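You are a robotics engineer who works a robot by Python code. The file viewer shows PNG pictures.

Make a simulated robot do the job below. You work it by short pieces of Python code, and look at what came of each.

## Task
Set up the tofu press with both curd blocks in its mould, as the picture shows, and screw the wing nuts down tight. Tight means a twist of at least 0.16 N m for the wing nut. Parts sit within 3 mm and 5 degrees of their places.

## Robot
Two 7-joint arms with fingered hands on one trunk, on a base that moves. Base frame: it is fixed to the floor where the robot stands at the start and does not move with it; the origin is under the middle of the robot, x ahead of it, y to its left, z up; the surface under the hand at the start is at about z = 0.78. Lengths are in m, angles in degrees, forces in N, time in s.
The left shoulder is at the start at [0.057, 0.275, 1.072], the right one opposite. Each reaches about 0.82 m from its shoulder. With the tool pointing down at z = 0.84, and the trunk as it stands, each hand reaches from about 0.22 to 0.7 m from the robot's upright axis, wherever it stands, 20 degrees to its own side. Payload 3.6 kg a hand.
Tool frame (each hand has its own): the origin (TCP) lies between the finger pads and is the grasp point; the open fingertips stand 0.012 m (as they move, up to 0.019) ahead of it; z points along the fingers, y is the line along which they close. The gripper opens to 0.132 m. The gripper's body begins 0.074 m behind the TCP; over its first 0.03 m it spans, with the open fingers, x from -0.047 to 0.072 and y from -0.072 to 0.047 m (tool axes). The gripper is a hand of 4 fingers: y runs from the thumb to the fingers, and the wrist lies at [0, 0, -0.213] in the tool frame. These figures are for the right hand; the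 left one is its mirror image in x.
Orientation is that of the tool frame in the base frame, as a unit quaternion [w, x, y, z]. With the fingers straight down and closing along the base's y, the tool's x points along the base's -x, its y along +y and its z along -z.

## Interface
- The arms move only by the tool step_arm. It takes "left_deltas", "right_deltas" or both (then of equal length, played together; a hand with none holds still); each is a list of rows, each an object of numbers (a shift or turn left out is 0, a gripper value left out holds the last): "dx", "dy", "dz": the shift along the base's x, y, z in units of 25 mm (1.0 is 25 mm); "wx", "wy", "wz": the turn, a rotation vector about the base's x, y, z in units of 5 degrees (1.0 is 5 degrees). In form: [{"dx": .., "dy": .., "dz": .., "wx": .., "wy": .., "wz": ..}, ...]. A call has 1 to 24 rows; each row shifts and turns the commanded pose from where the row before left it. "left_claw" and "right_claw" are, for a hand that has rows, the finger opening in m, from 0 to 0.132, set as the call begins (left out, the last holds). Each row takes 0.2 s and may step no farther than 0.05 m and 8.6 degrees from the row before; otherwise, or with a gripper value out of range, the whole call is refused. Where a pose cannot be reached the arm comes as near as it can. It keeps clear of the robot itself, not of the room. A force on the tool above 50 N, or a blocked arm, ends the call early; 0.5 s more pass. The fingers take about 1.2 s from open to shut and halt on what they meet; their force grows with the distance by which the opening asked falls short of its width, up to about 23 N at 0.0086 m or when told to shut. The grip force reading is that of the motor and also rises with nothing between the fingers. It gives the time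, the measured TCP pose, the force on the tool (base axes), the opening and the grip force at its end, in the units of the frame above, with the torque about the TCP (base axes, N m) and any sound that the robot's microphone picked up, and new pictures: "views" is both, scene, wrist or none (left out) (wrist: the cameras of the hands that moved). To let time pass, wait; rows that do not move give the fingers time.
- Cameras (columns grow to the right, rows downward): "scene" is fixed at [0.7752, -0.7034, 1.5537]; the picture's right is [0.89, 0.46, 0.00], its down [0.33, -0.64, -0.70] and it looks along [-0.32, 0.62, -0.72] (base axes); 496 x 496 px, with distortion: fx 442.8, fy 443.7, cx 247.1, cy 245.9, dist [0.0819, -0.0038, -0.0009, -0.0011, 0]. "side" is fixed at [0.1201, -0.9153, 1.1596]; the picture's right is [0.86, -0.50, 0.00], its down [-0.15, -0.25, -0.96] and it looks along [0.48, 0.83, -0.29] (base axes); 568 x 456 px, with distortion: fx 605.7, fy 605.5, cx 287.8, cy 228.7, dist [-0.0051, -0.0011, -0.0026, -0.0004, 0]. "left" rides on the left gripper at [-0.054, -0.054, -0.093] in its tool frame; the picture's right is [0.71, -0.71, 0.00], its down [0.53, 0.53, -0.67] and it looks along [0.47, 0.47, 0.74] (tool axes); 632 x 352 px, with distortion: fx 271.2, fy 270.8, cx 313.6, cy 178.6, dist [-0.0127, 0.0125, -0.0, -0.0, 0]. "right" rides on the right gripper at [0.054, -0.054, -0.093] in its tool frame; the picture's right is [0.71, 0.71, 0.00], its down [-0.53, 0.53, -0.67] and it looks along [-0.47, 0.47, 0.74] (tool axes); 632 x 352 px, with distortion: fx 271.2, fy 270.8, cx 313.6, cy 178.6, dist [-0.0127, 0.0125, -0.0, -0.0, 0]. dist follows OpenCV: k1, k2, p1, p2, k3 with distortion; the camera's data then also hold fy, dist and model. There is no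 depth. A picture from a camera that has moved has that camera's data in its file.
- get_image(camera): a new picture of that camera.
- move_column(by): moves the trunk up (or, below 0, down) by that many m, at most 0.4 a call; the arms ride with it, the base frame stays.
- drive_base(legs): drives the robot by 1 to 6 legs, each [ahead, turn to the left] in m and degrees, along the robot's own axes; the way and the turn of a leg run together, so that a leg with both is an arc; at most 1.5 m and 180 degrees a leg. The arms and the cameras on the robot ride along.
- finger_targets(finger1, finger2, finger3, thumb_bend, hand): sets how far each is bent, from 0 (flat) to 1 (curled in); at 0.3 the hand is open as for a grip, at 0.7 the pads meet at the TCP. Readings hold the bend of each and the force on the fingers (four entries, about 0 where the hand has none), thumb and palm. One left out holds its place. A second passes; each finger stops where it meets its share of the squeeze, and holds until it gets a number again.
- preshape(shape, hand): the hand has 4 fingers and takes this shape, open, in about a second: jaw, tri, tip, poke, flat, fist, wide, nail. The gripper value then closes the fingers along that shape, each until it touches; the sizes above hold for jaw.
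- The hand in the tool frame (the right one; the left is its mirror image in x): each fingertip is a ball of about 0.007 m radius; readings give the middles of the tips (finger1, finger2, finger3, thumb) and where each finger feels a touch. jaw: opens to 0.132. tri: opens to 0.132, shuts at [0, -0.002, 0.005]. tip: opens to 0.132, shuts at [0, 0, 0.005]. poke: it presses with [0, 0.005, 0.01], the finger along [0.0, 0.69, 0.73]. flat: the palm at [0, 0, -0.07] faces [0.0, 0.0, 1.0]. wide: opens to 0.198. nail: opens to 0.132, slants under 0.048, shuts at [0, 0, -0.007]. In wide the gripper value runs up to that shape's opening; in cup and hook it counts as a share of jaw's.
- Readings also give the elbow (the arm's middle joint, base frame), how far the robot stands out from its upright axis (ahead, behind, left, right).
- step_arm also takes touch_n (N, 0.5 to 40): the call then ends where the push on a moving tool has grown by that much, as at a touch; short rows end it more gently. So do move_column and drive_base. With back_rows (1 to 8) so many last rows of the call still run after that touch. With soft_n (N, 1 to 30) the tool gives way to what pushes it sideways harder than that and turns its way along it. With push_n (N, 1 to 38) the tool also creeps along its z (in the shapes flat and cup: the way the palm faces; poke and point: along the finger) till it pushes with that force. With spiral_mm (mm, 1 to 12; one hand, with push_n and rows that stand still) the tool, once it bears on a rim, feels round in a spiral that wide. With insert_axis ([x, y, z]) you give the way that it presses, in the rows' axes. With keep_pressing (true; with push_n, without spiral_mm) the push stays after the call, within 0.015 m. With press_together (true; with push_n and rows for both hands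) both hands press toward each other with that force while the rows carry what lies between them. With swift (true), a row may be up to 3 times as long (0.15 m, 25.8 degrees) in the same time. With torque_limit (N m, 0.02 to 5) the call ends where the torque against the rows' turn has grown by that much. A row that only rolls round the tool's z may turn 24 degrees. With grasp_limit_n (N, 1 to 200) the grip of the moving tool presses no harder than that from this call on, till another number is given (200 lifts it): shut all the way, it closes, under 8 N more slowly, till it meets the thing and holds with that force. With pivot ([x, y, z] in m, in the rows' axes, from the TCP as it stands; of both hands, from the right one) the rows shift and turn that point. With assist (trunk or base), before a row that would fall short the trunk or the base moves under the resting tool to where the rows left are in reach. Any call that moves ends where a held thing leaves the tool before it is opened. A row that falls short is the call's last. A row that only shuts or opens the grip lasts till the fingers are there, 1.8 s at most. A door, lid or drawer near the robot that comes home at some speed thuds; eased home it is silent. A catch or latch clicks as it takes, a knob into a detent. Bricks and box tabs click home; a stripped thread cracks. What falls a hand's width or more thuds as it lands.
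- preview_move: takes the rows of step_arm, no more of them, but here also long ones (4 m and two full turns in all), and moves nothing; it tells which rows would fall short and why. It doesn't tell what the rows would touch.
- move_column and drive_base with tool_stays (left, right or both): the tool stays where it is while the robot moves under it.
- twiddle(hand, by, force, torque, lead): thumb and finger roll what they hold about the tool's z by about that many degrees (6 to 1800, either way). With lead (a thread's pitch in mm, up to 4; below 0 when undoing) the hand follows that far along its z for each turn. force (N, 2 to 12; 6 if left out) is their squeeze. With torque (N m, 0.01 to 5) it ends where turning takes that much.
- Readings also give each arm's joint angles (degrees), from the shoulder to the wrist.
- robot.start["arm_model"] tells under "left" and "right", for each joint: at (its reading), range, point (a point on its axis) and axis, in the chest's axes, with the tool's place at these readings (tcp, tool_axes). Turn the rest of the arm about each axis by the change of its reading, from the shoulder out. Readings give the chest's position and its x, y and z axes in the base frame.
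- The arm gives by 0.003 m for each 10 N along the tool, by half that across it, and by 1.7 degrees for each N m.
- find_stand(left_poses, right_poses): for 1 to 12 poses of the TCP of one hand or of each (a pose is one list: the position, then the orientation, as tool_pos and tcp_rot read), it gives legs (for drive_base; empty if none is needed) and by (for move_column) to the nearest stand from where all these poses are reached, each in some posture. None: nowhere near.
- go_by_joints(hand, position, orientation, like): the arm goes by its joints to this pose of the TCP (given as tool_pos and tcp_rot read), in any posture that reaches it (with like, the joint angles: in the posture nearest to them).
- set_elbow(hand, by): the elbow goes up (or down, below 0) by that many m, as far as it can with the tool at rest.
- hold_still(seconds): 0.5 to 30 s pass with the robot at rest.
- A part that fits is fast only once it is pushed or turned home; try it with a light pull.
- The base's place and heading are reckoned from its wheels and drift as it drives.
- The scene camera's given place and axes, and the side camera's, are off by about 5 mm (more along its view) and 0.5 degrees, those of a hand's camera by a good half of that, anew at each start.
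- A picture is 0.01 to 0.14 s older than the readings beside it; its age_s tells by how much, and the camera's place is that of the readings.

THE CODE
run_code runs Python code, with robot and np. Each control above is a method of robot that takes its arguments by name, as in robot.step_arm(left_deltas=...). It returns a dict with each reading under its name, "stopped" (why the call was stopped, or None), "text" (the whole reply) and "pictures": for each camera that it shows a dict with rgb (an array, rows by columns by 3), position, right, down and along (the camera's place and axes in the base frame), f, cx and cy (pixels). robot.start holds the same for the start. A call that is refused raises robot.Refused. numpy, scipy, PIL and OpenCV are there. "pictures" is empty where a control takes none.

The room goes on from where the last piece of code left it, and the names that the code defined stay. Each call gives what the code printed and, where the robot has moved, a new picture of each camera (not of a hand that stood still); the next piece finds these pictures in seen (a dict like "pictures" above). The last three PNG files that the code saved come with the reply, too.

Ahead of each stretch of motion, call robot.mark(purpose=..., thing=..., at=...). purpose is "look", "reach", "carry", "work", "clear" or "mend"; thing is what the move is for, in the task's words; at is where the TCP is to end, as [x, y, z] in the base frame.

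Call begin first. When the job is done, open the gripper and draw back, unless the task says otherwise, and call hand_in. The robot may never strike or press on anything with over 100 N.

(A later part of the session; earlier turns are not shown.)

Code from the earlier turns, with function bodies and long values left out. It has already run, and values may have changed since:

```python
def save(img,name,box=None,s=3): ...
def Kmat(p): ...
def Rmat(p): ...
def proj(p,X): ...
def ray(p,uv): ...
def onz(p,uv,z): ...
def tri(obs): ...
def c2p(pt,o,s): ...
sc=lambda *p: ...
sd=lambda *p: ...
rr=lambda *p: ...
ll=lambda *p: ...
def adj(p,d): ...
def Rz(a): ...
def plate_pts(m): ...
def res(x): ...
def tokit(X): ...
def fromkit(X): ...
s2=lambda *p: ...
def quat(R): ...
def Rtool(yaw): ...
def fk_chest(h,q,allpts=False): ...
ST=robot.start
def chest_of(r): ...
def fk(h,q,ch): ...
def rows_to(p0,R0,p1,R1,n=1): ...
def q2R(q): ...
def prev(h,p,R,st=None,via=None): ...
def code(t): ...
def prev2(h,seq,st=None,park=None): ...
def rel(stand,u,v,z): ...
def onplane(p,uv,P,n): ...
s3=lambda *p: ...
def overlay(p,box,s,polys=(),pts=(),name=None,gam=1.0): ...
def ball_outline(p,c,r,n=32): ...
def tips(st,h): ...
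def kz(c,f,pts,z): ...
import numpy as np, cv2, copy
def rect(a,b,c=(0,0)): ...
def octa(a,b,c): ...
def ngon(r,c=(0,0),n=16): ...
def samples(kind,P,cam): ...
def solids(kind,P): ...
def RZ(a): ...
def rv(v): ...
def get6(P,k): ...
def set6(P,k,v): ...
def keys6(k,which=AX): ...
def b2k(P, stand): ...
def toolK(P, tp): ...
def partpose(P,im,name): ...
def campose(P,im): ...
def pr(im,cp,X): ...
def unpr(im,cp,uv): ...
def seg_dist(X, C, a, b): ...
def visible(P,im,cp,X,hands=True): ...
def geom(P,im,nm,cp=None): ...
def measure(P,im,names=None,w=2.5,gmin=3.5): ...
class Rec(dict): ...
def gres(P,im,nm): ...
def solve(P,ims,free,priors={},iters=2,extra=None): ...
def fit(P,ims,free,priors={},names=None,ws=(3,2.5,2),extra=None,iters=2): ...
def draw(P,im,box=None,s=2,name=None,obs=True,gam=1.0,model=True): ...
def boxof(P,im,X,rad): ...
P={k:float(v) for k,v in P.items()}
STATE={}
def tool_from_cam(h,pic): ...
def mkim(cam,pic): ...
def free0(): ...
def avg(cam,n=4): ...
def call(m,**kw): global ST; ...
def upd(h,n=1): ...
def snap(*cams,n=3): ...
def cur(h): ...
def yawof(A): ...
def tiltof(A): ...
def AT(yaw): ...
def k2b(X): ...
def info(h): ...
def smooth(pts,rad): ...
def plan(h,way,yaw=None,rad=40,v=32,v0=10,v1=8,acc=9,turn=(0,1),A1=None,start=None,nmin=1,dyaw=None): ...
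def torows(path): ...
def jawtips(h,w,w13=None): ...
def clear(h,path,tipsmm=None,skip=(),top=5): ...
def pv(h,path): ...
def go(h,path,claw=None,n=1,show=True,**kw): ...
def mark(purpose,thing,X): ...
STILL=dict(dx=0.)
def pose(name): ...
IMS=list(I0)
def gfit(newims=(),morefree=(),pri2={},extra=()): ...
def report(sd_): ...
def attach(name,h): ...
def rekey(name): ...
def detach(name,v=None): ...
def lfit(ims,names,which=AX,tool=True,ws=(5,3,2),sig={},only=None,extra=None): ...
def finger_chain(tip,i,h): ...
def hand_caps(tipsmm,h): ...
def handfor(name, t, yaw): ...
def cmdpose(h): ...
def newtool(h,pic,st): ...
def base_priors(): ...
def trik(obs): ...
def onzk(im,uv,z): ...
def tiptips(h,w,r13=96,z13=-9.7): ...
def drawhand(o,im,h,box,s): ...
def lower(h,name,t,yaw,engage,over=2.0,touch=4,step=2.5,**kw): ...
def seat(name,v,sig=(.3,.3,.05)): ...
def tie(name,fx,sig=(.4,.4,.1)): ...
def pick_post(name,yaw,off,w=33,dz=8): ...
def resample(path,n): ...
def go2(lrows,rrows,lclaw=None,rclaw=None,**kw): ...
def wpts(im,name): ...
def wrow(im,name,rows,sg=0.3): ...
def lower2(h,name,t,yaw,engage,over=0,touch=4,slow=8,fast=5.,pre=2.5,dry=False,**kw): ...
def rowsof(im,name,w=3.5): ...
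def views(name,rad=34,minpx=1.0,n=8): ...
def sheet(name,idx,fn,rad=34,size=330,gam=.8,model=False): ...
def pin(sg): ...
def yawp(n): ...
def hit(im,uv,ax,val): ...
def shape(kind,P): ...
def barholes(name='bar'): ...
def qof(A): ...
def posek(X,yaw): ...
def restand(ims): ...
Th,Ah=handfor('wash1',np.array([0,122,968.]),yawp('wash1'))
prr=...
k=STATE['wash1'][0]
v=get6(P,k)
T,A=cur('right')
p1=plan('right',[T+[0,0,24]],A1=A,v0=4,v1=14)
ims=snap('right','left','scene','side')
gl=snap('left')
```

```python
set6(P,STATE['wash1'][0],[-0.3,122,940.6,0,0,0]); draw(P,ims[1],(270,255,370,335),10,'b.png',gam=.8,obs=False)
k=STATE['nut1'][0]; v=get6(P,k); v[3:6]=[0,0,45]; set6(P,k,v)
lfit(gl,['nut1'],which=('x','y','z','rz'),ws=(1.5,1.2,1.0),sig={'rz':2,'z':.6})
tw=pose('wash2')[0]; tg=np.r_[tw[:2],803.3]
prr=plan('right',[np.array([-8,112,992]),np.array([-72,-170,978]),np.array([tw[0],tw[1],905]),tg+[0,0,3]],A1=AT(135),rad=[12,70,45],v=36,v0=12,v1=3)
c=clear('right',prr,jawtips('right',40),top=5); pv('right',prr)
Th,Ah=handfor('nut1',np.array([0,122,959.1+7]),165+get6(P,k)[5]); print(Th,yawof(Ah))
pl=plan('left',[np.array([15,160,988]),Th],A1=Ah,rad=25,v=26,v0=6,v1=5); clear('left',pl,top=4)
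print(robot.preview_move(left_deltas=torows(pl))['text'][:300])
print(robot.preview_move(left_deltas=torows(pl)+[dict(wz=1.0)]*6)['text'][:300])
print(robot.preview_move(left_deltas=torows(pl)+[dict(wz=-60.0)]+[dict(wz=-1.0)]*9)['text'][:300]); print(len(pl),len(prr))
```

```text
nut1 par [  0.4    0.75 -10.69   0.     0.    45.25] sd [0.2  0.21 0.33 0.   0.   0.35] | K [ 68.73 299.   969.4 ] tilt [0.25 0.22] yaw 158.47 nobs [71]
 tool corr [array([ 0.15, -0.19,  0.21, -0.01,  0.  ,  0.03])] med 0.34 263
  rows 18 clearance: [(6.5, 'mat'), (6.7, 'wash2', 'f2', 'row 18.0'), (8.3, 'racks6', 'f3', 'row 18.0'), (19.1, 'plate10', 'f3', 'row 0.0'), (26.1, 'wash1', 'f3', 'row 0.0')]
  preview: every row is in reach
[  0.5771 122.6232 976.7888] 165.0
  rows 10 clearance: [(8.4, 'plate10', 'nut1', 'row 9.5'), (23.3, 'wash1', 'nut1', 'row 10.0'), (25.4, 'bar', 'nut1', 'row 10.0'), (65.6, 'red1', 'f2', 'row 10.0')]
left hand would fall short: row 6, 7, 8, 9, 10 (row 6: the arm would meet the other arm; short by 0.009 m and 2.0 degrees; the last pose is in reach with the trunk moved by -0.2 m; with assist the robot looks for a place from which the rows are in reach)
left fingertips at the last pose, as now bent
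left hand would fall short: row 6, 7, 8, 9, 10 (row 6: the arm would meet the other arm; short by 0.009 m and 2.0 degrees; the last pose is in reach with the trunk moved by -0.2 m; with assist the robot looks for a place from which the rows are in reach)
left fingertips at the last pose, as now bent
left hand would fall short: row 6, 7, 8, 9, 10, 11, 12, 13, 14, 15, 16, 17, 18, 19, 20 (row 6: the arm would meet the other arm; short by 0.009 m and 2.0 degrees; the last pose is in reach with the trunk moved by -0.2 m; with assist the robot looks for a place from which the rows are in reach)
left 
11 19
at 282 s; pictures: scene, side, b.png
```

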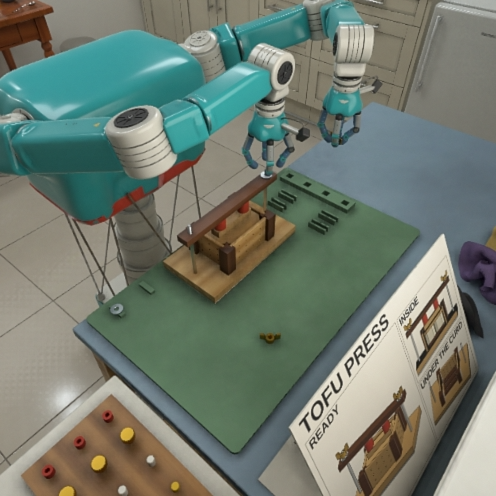

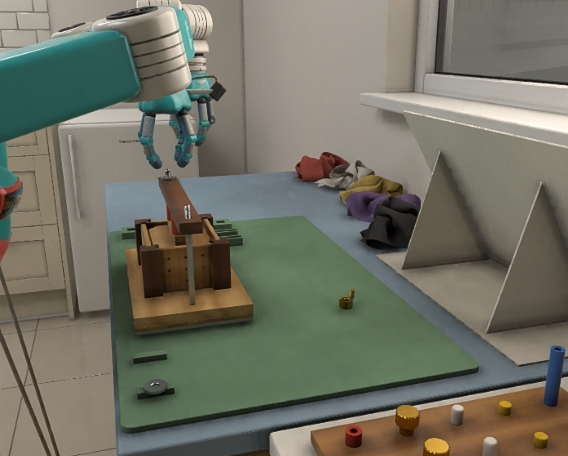

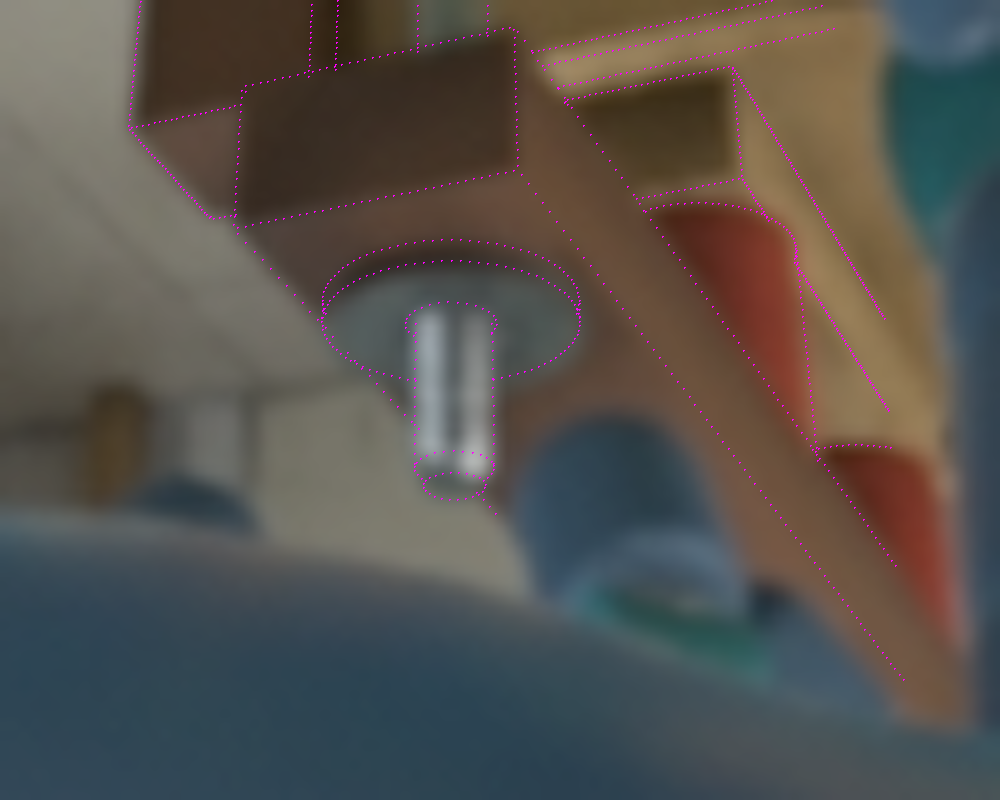

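```python
rr_=torows(prr); lr_=torows(pl); lr_=[STILL]*(len(rr_)-len(lr_))+lr_
t1=robot.preview_move(left_deltas=lr_,right_deltas=rr_)['text']; print(t1[:200])
print(robot.preview_move(left_deltas=lr_+[dict(wz=1.0)]*6,right_deltas=rr_+[STILL]*6)['text'][:200])
print(robot.preview_move(left_deltas=lr_+[dict(wz=-30.0)]*2+[dict(wz=-2.0)]*4,right_deltas=rr_+[STILL]*6)['text'][:200])
if 'fall short' not in t1:
    mark('reach','washer',tg)
    r=go2(lr_,rr_)
    rekey('nut1'); ims=snap('left','right','scene','side')
    lfit(ims,['nut1'],which=('x','y','z','rz'),ws=(1.5,1.2,1.0),sig={'rz':2,'z':.5})
    lfit(ims[1:],['wash2'],which=('x','y','z'),ws=(2.5,2,1.5),sig={'z':.2}); print(cur('right')[0]-pose('wash2')[0],cmdpose('right')-cur('right')[0])
    draw(P,ims[0],(200,30,430,230),5,'a.png',gam=.8);draw(P,ims[2],boxof(P,ims[2],np.array([0,122,965.]),50),14,'c.png',gam=.7)
```

```text
every row is in reach
left fingertips at the last pose, as now bent (base frame): [[0.436, 0.061, 0.972], [0.44, 0.043, 0.973], [0.458, 0.049, 0.973], [0.452, 0.066, 0.972]]
right fingertips at the la
every row is in reach
left fingertips at the last pose, as now bent (base frame): [[0.435, 0.055, 0.972], [0.447, 0.041, 0.973], [0.46, 0.056, 0.973], [0.446, 0.067, 0.972]]
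right fingertips at the la
left hand would fall short: row 24 (row 24: joint 6, 7 at its end (1 is at the shoulder); short by 0.001 m and 3.0 degrees; the last pose is in reach with the trunk moved by -0.2 m; with assist the ro
left t=286.4 stop: None | K [ -0.8 122.6 975.9] yaw 164.70 tilt [ 0.1  -0.06] read-cam [0.2 0.3 0.1] | F [0.3 0.3 0. ] M [ 0.02 -0.01  0.  ] w 0.0142 grip 12.1 [10.3, 13.8, 11.4, 0.1, 6.6, 0.1]
   tips [[-12.2, -0.8, 4.6], [0.0, 14.0, 4.5], [13.6, -0.4, 4.0], [0.3, -12.0, 5.0]] q [105.6, 53.4, -72.5, 113.2, -69.2, 91.1, 157.6]
    {'left_touch': [[-0.0093, 0.0023, 0.0051], [0.0004, 0.0118, 0.0036], [0.0089, 0.0007, 0.0042], [0.0, -0.0081, 0.005]], "left joints allow a turn about the tool's z of": [330.0, -20.0], "right joints allow a turn about the tool's z of": [140.0, -200.0]}
right t=286.4 stop: None | K [ -67.1 -289.1  806.3] yaw 135.22 tilt [-0.52 -0.06] read-cam [-0.5 -1.1  0.7] | F [-0.1 -0.3  0.2] M [ 0.04  0.03 -0.03] w 0.0395 grip 0.1 [0.0, 0.1, 0.0, 0.1, 0.0, 0.0]
   tips [[26.4, -0.6, 5.0], [-0.1, 26.3, 5.0], [-27.4, -0.1, 5.4], [-0.1, -25.5, 5.3]] q [61.8, 79.4, -62.4, 139.4, -96.4, 83.8, 29.1]
    {'left_touch': [[-0.0093, 0.0023, 0.0051], [0.0004, 0.0118, 0.0036], [0.0089, 0.0007, 0.0042], [0.0, -0.0081, 0.005]], "left joints allow a turn about the tool's z of": [330.0, -20.0], "right joints allow a turn about the tool's z of": [140.0, -200.0]}
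nut1 par [ -0.01   1.14 -11.12   0.     0.    45.84] sd [0.18 0.19 0.3  0.   0.   0.33] | K [ -0.52 121.36 964.47] tilt [ 0.11 -0.04] yaw -149.51 nobs [68, 0, 3, 0]
 tool corr [array([ 0.53, -0.16, -0.29,  0.01,  0.02, -0.05]), array([ 0.22,  0.91, -0.41,  0.04, -0.  ,  0.04])] med 0.26 692
wash2 par [ -65.89 -288.82  797.55    0.      0.      0.  ] sd [0.14 0.2  0.14 0.   0.   0.  ] | K [ -65.89 -288.82  797.55] tilt [-0.  0.] yaw 0.00 nobs [125, 17, 31]
 tool corr [array([ 0.24,  0.55, -0.1 ,  0.03, -0.  ,  0.01])] med 0.26 188
[-0.9703  0.2721  8.6183] [-0.0582 -0.46    0.0079]
at 286 s; pictures: scene, right, left, side, a.png, c.png
```

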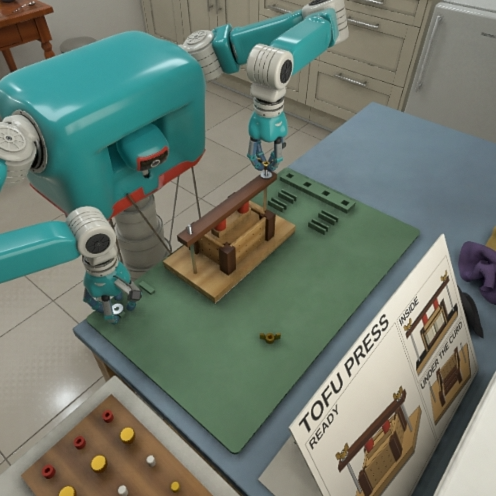

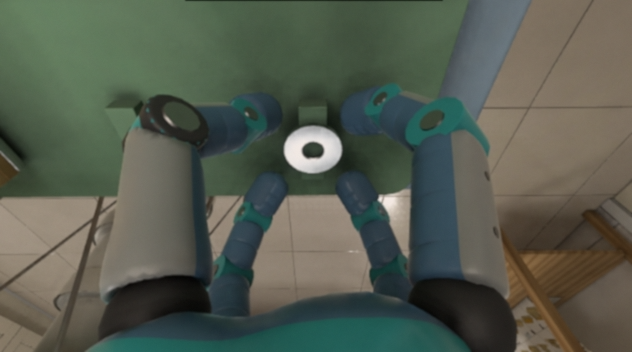

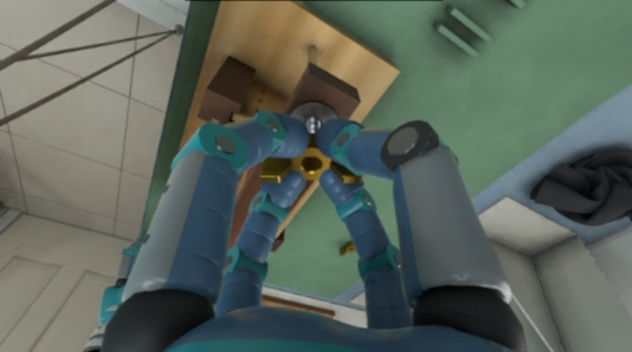

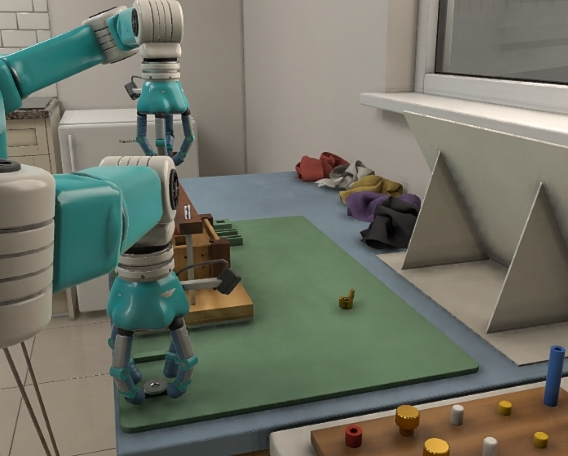

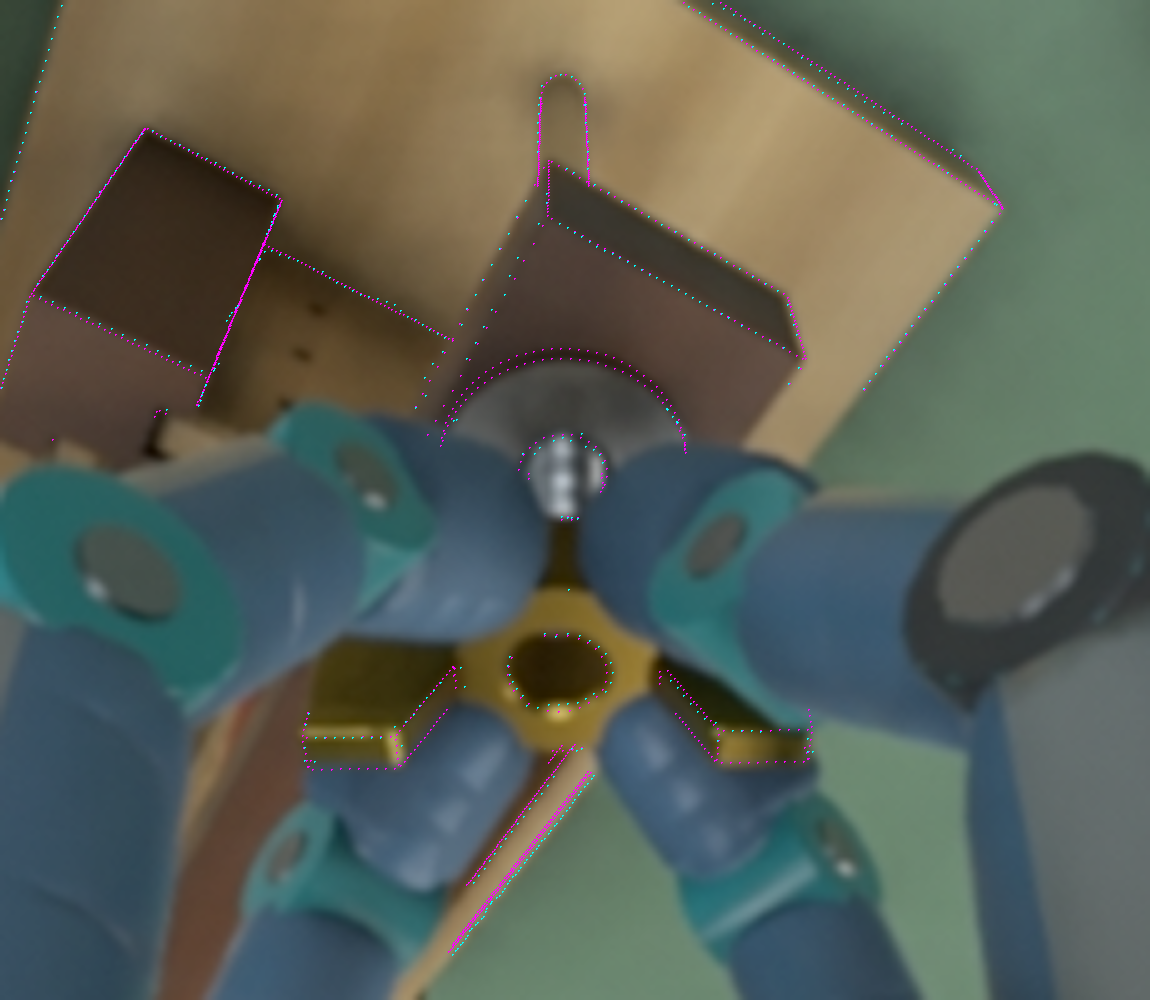

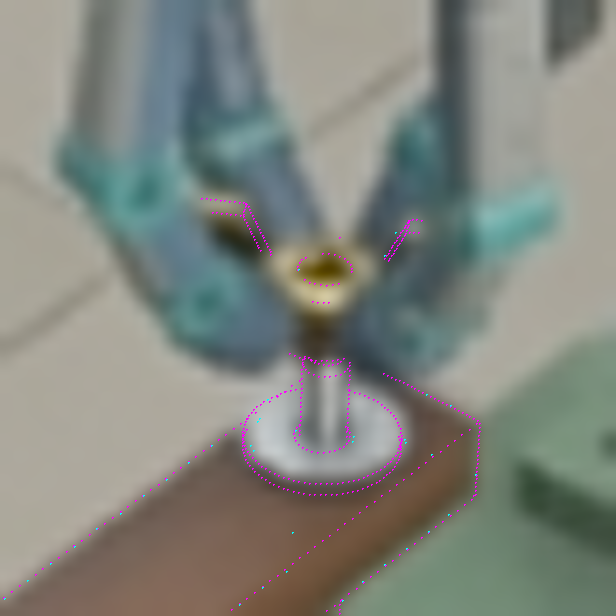

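```python
T,A=cur('right'); tw=pose('wash2')[0]
r=go('right',[(T,A),(np.r_[tw[:2]+[0,0.2],803.0],AT(135))],show=False)
print(cur('right')[0])
r=go('right',[STILL],claw=16,grasp_limit_n=9)
k=attach('wash2','right'); v=get6(P,k); v[2]=-5.4; v[3:5]=0; set6(P,k,v)
ims=snap('right','side'); lfit(ims,['wash2'],which=('x','y'),ws=(2.5,2,1.5))
draw(P,ims[0],(240,95,390,210),6,'b.png',gam=.8)
if min(np.array(ST['right_finger forces'])[[0,1,2,4]])>1.5:
    T,A=cur('right'); Th,Ah=handfor('wash2',np.array([0,-122,968.]),yawp('wash2')); print(Th)
    prr=plan('right',[T+[0,0,70],np.array([-40,-225,975]),np.array([-6,-140,990]),Th],A1=AT(135),rad=[40,50,25],v=32,v0=4,v1=5)
    c=clear('right',prr,top=5,skip=('racks',)); pv('right',prr)
    mark('carry','washer',np.array([0,-122,953]))
    r=go('right',prr)
    rekey('wash2'); ims=snap('right','scene','side')
    lfit(ims,['wash2'],which=('x','y','z'),ws=(2.5,2,1.5),sig={'z':.5})
    draw(P,ims[0],(200,30,430,230),5,'a.png',gam=.8);draw(P,ims[2],boxof(P,ims[2],np.array([0,-122,965.]),40),14,'c.png',gam=.7)
```

```text
[ -66.3143 -288.8397  802.6832]
right t=288.6 stop: None | K [ -66.4 -289.   802.8] yaw 135.19 tilt [ 0.18 -0.13] read-cam [0.3 0.1 0.6] | F [ 0.4 -0.5  0. ] M [-0.03 -0.01 -0.02] w 0.0243 grip 8.7 [6.7, 7.0, 6.8, 0.0, 7.1, 0.1]
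   tips [[15.7, 0.4, 3.6], [-0.1, 15.1, 4.8], [-17.1, 0.2, 3.9], [0.2, -17.6, 4.5]] q [61.0, 79.7, -62.4, 139.1, -96.8, 82.7, 28.4]
    {'left_mean force': [-0.17, 0.12, -0.34], 'left_touch': [[-0.009, 0.0029, 0.0044], [-0.0004, 0.0109, 0.0037], [0.0086, 0.0011, 0.0039], [-0.0003, -0.0068, 0.0048]], 'right_mean force': [-0.13, -0.01, 0.0], 'right_touch': [[0.0118, 0.0017, 0.0038], [-0.001, 0.0121, 0.0047], [-0.0117, -0.001, 0.0043], [0.001, -0.0124, 0.0041]], "right joints allow a turn about the tool's z of": [140.0, -200.0]}
wash2 par [   1.09   -0.29   -5.4     0.      0.   -135.19] sd [0.12 0.12 0.   0.   0.   0.  ] | K [ -66.73 -287.93  797.7 ] tilt [ 0.14 -0.13] yaw 0.00 nobs [41, 14]
 tool corr [array([ 0.21,  0.05,  0.32, -0.04, -0.  ,  0.  ])] med 0.93 68
[   0.565  -122.9734  973.4   ]
  rows 12 clearance: [(3.5, 'mat'), (9.5, 'plate9', 'f2', 'row 12.0'), (22.7, 'bar', 'f2', 'row 12.0'), (68.7, 'red2', 'f4', 'row 12.0'), (81.7, 'post4', 'f4', 'row 12.0')]
  preview: every row is in reach
right t=291.4 stop: None | K [   0.8 -123.   973.2] yaw 134.88 tilt [0.03 0.36] read-cam [0.7 0.7 1.1] | F [ 0.3 -0.   0. ] M [ 0.   -0.02 -0.01] w 0.0239 grip 8.6 [6.6, 6.5, 6.6, 0.0, 6.9, 0.0]
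   tips [[15.7, 0.4, 3.6], [-0.1, 15.1, 4.8], [-15.9, 0.3, 5.0], [-0.2, -16.1, 3.6]] q [97.0, 49.7, -62.2, 112.6, -73.9, 98.8, 41.1]
    {'left_touch': [[-0.0085, 0.0031, 0.0038], [0.0003, 0.0111, 0.0036], [0.0084, 0.0018, 0.0035], [0.0002, -0.0071, 0.0043]], 'right_touch': [[0.0124, 0.0001, 0.0033], [-0.0005, 0.0124, 0.0036], [-0.0123, -0.0007, 0.0034], [0.0001, -0.012, 0.0039]], "right joints allow a turn about the tool's z of": [140.0, -210.0]}
wash2 par [   0.25   -0.53   -4.64    0.      0.   -135.19] sd [0.3  0.29 0.44 0.   0.   0.  ] | K [   1.52 -122.15  968.04] tilt [0.06 0.3 ] yaw -0.36 nobs [38, 1, 0]
 tool corr [array([ 0.59,  0.34, -0.48,  0.03, -0.06, -0.05])] med 0.28 783
at 291 s; pictures: scene, right, side, b.png, a.png, c.png
```

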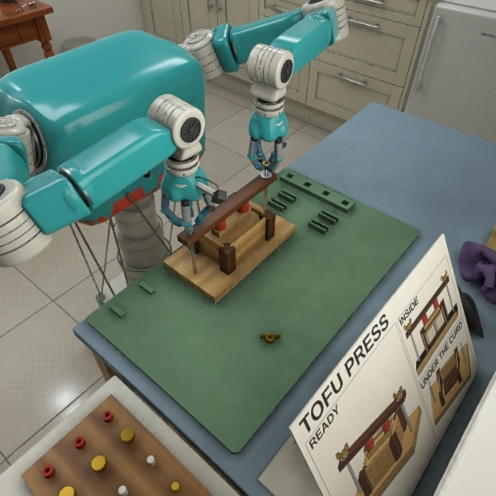

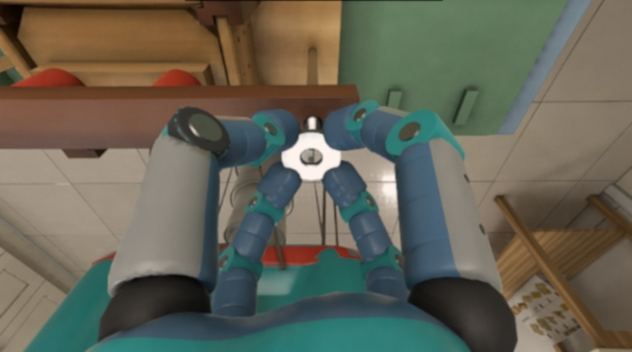

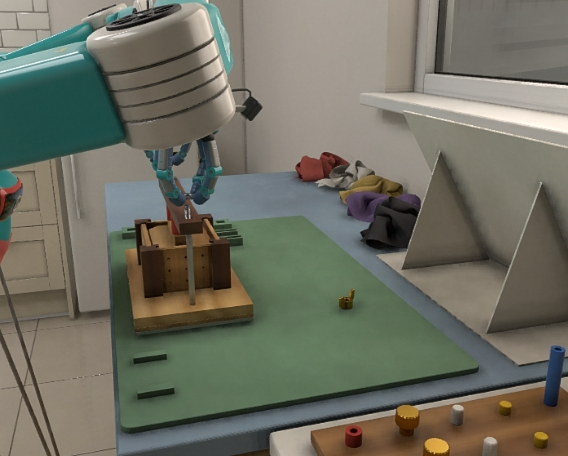

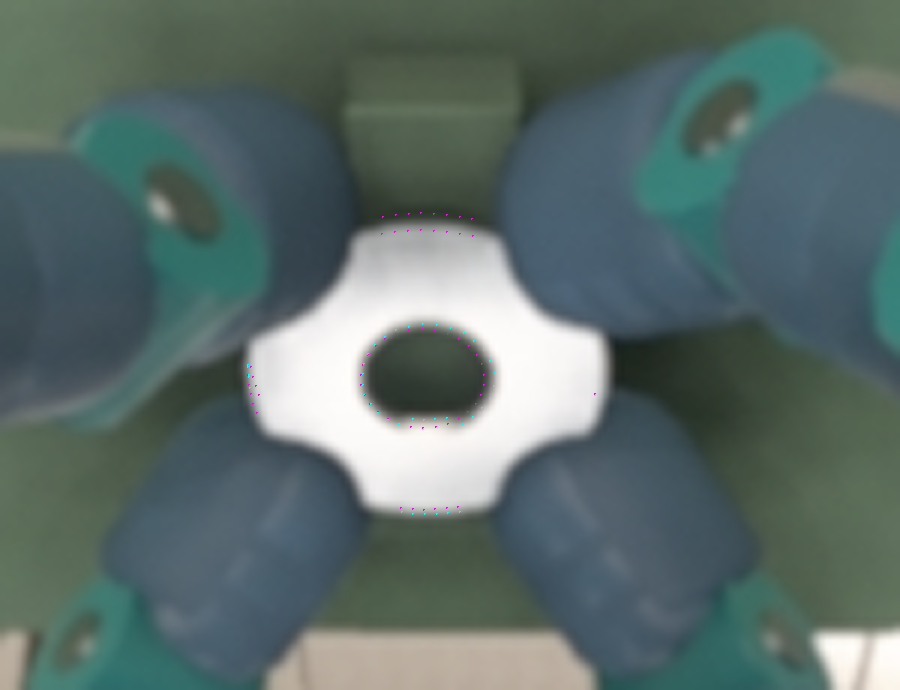

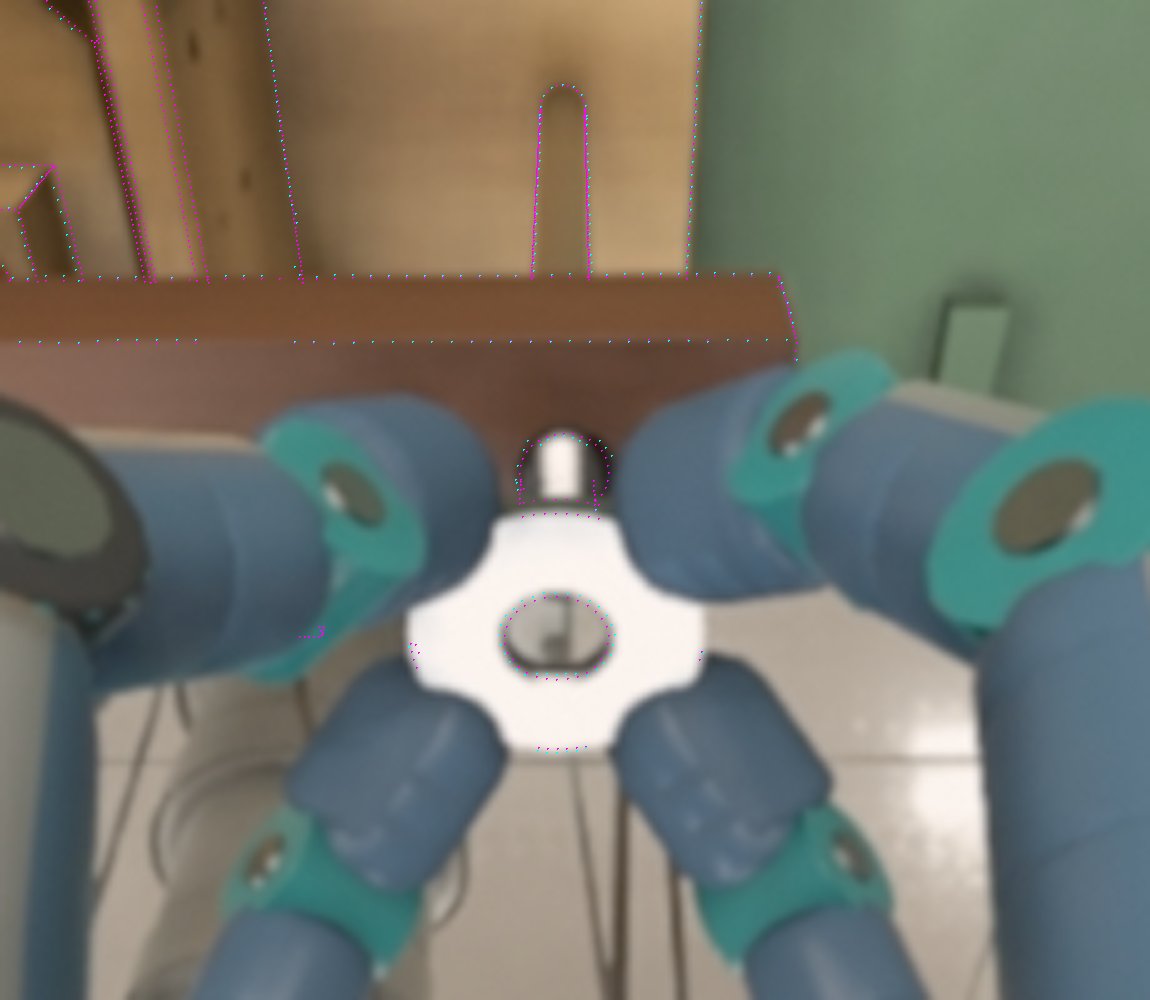

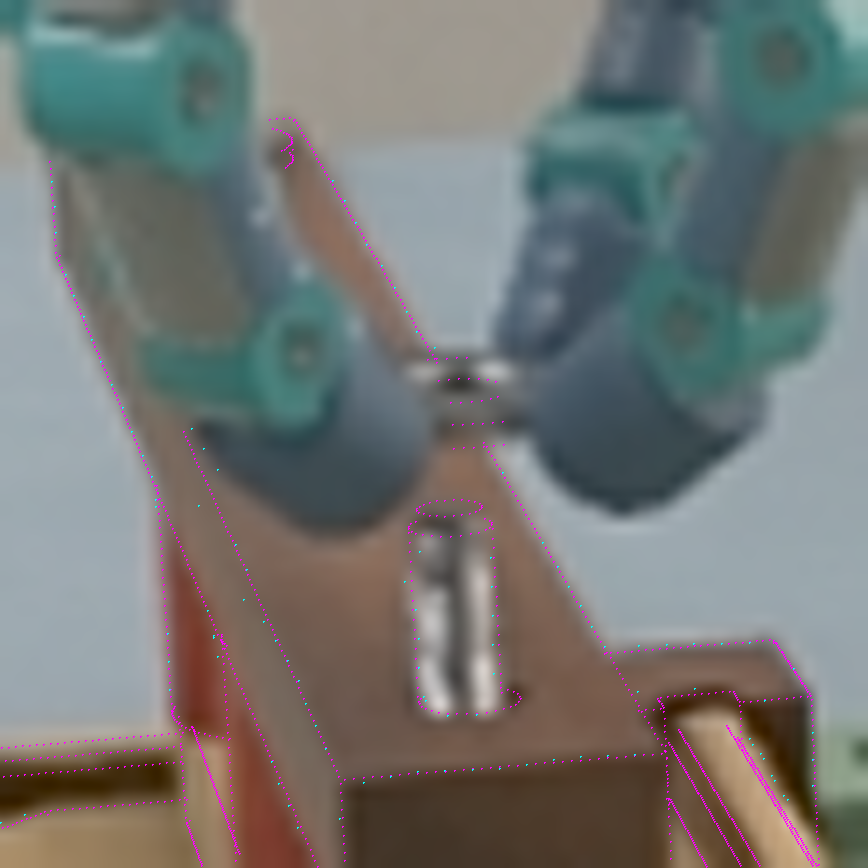

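```python
k=STATE['wash2'][0]; v=get6(P,k); v[:3]+=[0.35,0.35,-0.6]; set6(P,k,v); print(pose('wash2')[0],cmdpose('right')-cur('right')[0])
r=lower2('right','wash2',[0,-122,948.2],yawp('wash2'),10.9,over=0,slow=30,touch=2.5,pre=3)
rekey('wash2'); ims=snap('right','scene','side')
draw(P,ims[0],(200,30,430,230),5,'a.png',gam=.8);draw(P,ims[2],boxof(P,ims[2],np.array([0,-122,955.]),40),14,'c.png',gam=.7)
```

```text
[   1.0255 -122.1435  967.4401] [-0.0601 -0.0646  0.5729]
right t=293.6 stop: None | K [  -0.6 -122.7  954.5] yaw 134.87 tilt [-0.01 -0.04] read-cam [ 0.7  0.8 -0.3] | F [ 0.2 -0.4 -0.2] M [-0.02 -0.    0.01] w 0.0237 grip 9.2 [6.6, 6.6, 6.6, 0.1, 7.1, 0.0]
   tips [[15.7, 0.4, 3.6], [-0.2, 15.8, 5.2], [-15.9, 0.3, 5.0], [-0.2, -16.1, 3.6]] q [95.2, 49.6, -63.3, 114.5, -76.2, 97.2, 42.0]
    {'left_touch': [[-0.0084, 0.0019, 0.0035], [0.0, 0.0109, 0.0035], [0.0092, 0.0014, 0.0037], [0.0009, -0.0069, 0.0043]], 'right_touch': [[0.0124, 0.0003, 0.0039], [-0.0009, 0.0113, 0.005], [-0.0118, 0.0001, 0.0045], [-0.0005, -0.0124, 0.0044]], "right joints allow a turn about the tool's z of": [130.0, -210.0]}
at 294 s; pictures: scene, right, side, a.png, c.png
```

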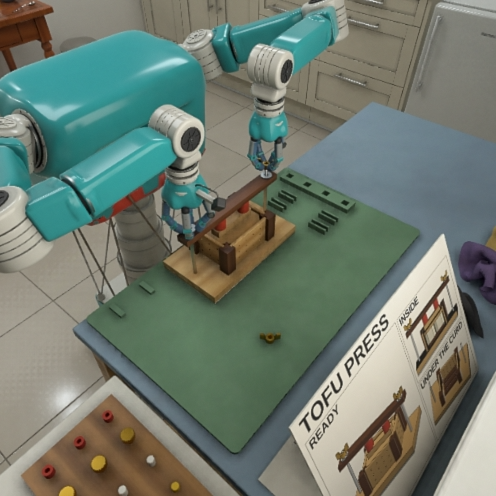

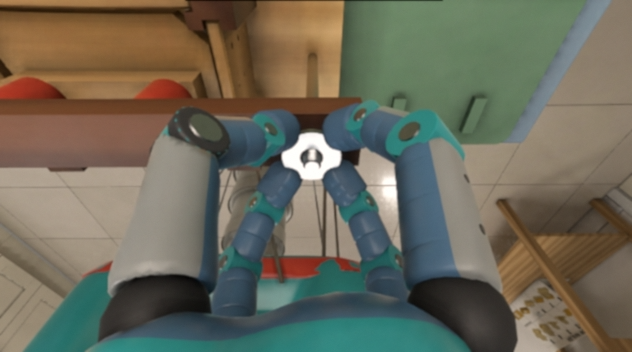

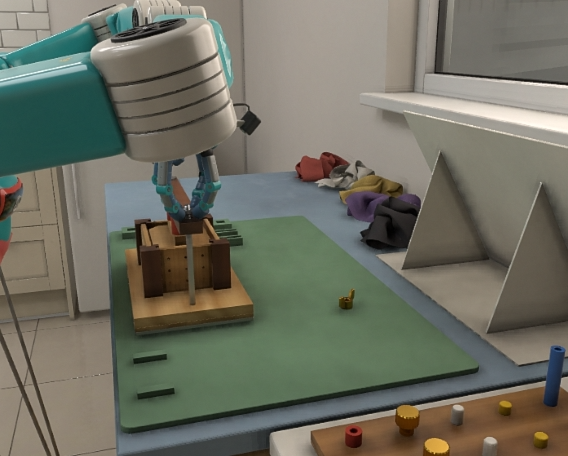

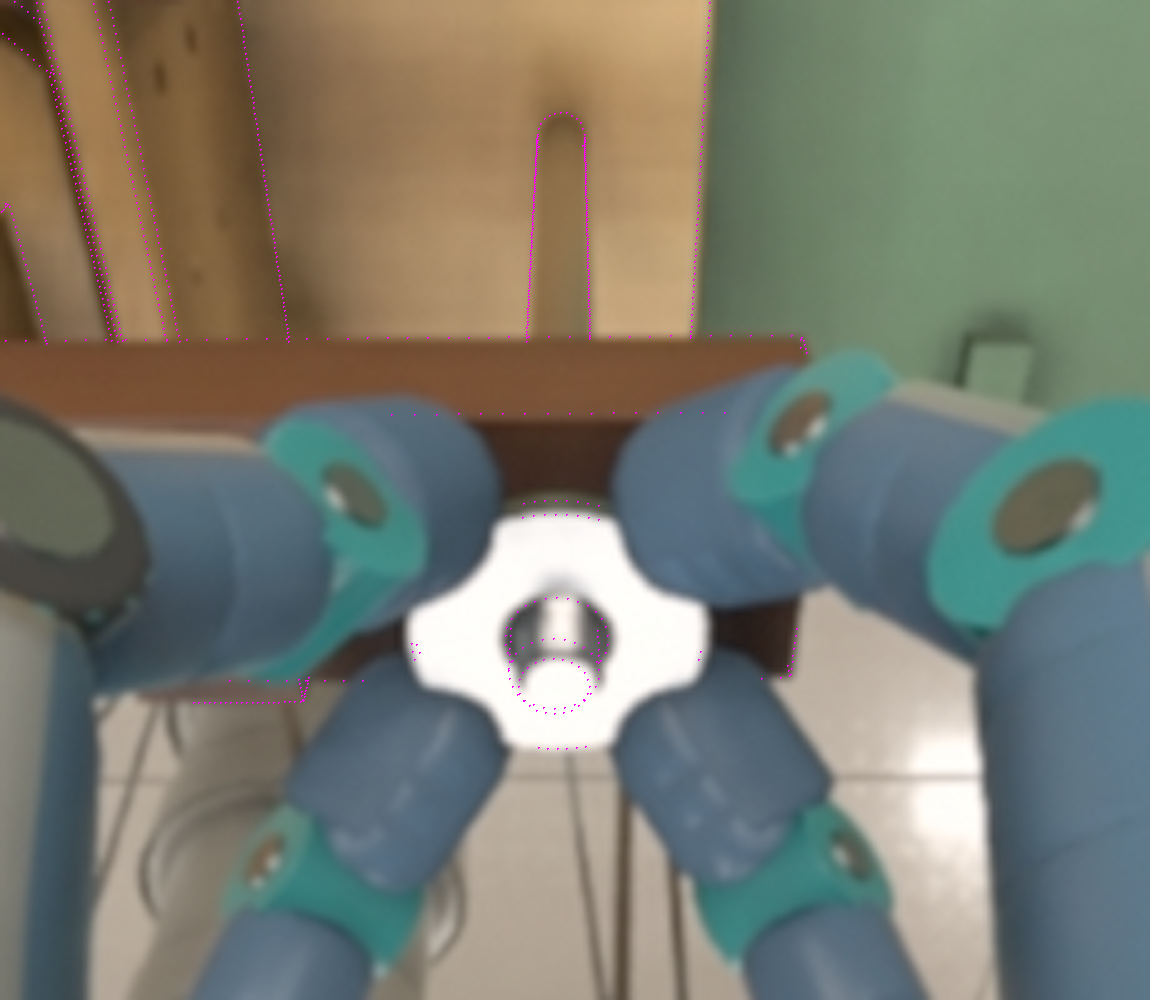

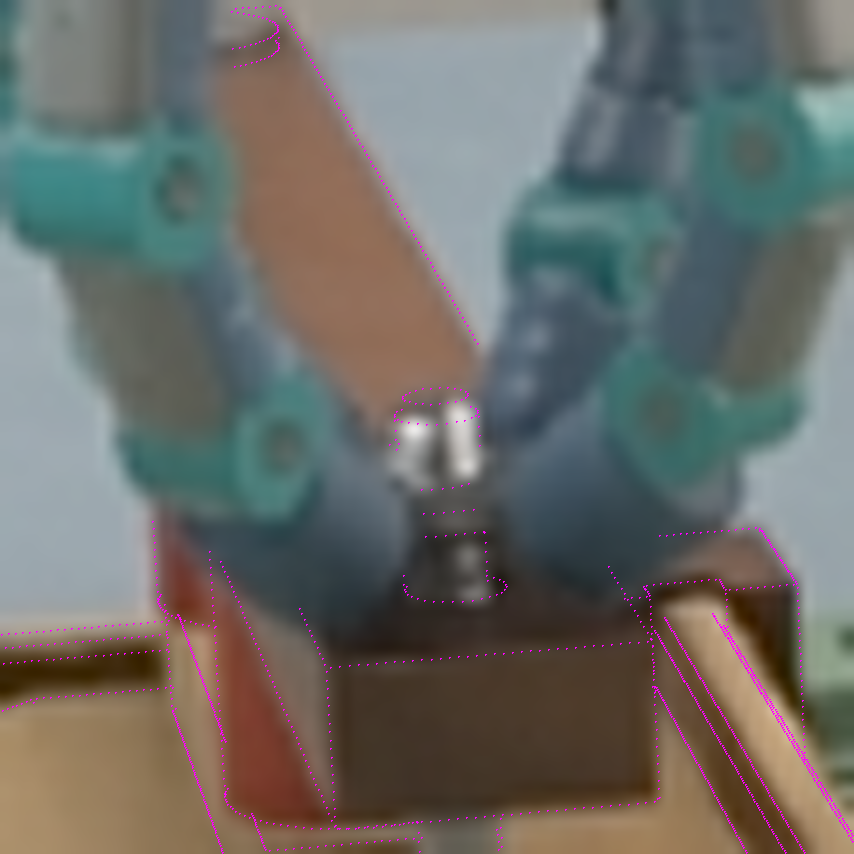

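```python
T,A=cur('right'); seat('wash2',[0,-122,940.6,0,0,0]); P['wa_h']=2.8
p1=plan('right',[T+[0,0,24]],A1=A,v0=4,v1=14)
mark('clear','washer',p1[-1][0])
r=go('right',[STILL]*3+torows(p1),claw=40)
ims=snap('right','scene','side'); lfit(ims,['wash2'],which=('x','y'),ws=(2.5,2,1.5))
draw(P,ims[2],boxof(P,ims[2],np.array([0,-122,955.]),40),14,'c.png',gam=.7,obs=False)
i0=[i for i,im in enumerate(IMS) if im['cam']=='right' and abs(toolK(P,im['tool']['right'])[0][0]-289)<2]
fit(P,[IMS[i] for i in i0]+[IMS[163]],keys6('nut20',('x','y','rz')),{},names=['nut2'],ws=(2,1.5)); print(get6(P,'nut20'))
tn=pose('nut2')[0]; tgt=np.r_[tn[:2],802.2]; yawn=P['nut20.rz']+225
prr=plan('right',[np.array([12,-123,990]),np.array([tn[0],tn[1],925]),tgt+[0,0,3]],A1=AT(yawn),rad=[12,80],v=32,v0=12,v1=3,turn=(0.02,0.88),dyaw=yawn-135)
c=clear('right',prr,jawtips('right',36),top=5); pv('right',prr)
```

```text
right t=296.0 stop: None | K [   0.  -121.7  978.7] yaw 134.88 tilt [-0.02 -0.07] read-cam [-0.   0.2 -0.1] | F [-1.1  0.9 -0.7] M [0.   0.   0.01] w 0.0394 grip 0.0 [0.0, 0.0, 0.0, 0.1, 0.1, 0.1]
   tips [[27.7, 0.7, 5.3], [-0.4, 27.4, 4.7], [-25.0, 0.5, 5.3], [-0.4, -24.9, 4.6]] q [97.5, 49.7, -61.8, 112.7, -73.5, 99.2, 41.5]
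    {'left_touch': [[-0.0093, 0.0022, 0.0045], [0.0011, 0.0114, 0.0037], [0.0097, 0.0006, 0.0047], [0.0003, -0.0074, 0.0046]], "right joints allow a turn about the tool's z of": [140.0, -210.0]}
wash2 par [  -0.41 -122.97  940.6     0.      0.      0.  ] sd [0.14 0.11 0.   0.   0.   0.  ] | K [  -0.41 -122.97  940.6 ] tilt [-0.  0.] yaw 0.00 nobs [61, 9, 5]
 tool corr [array([ 0.  ,  0.23, -1.  ,  0.02, -0.01, -0.04])] med 0.23 749
[ 221.9798 -135.3816  789.3898    0.        0.       40.707 ]
  rows 20 clearance: [(5.4, 'mat'), (8.3, 'nut2', 'f1', 'row 20.0'), (17.0, 'plate9', 'f3', 'row 2.5'), (25.6, 'wash2', 'f2', 'row 0.0'), (26.8, 'bar', 'f3', 'row 0.0')]
  preview: every row is in reach
at 296 s; pictures: scene, right, side, c.png
```

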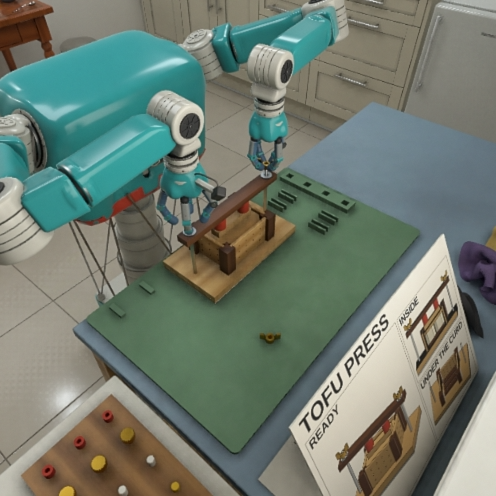

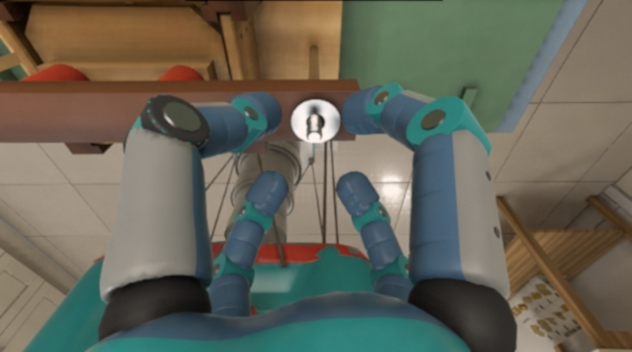

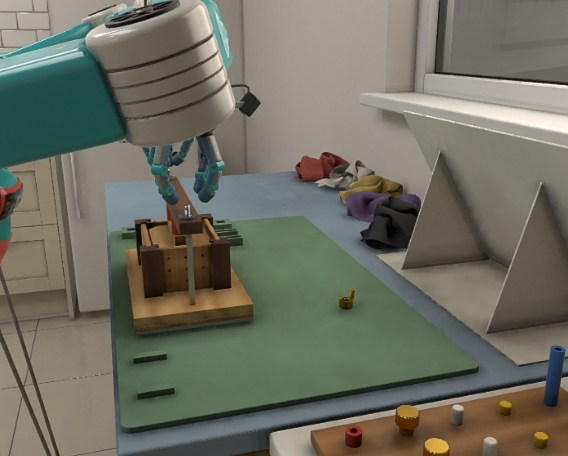

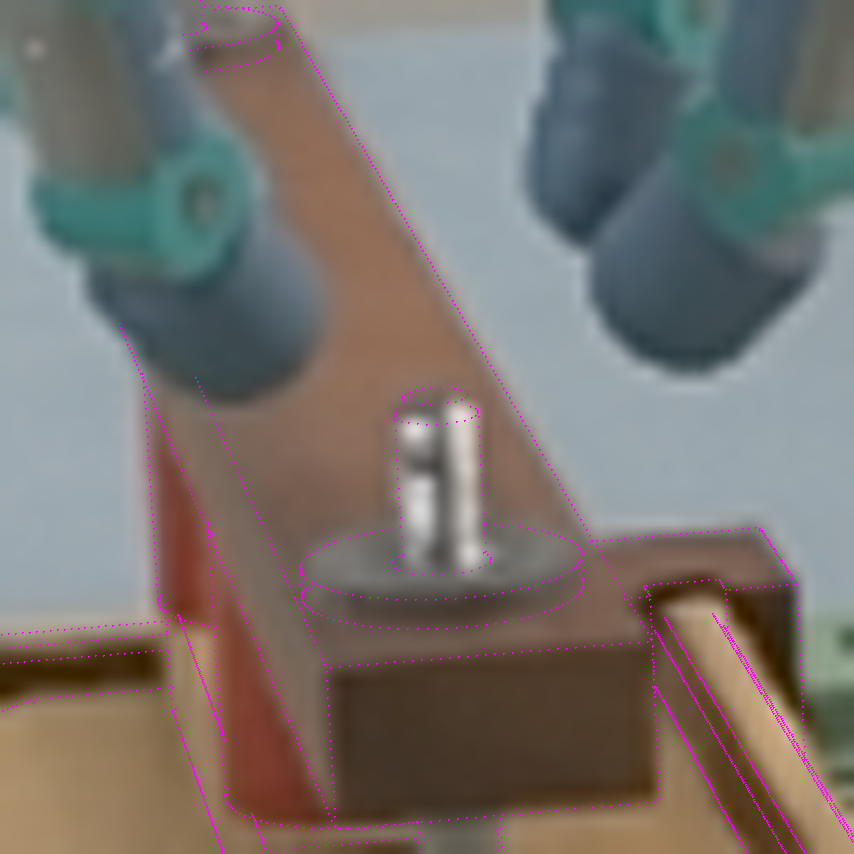

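```python
mark('reach','wing nut',tgt)
r=go('right',prr,claw=36)
ims=snap('right'); lfit(ims,['nut2'],which=('x','y','rz'),ws=(2.5,2,1.5)); print(cur('right')[0]-pose('nut2')[0], cmdpose('right')-cur('right')[0])
draw(P,ims[0],(200,50,430,250),5,'a.png')
```

```text
right t=300.5 stop: None | K [ 221.7 -136.5  806.2] yaw -94.45 tilt [0.15 0.26] read-cam [0.5 0.3 0.4] | F [ 0.2 -0.1  0.6] M [-0.02 -0.04  0.  ] w 0.0353 grip 0.1 [0.1, 0.1, 0.0, 0.0, 0.0, 0.0]
   tips [[24.6, 0.0, 4.9], [0.0, 24.3, 4.5], [-25.0, -0.2, 5.4], [-0.5, -25.0, 4.7]] q [87.2, 26.8, -72.5, 50.7, -92.7, 86.8, -134.5]
    {'left_touch': [[-0.0089, 0.0007, 0.004], [-0.0002, 0.0114, 0.0042], [0.0088, 0.0002, 0.0049], [0.0, -0.0074, 0.0055]], "right joints allow a turn about the tool's z of": [310.0, -30.0]}
nut2 par [ 221.38 -136.65  789.39    0.      0.     40.18] sd [0.41 0.42 0.   0.   0.   0.25] | K [ 221.38 -136.65  789.39] tilt [-0.  0.] yaw 40.18 nobs [219]
 tool corr [array([ 0.01,  0.01, -0.22,  0.01,  0.  ,  0.  ])] med 0.33 219
[ 0.3567  0.143  16.6191] [ 0.4626  0.3279 -1.1346]
at 300 s; pictures: scene, right, side, a.png
```

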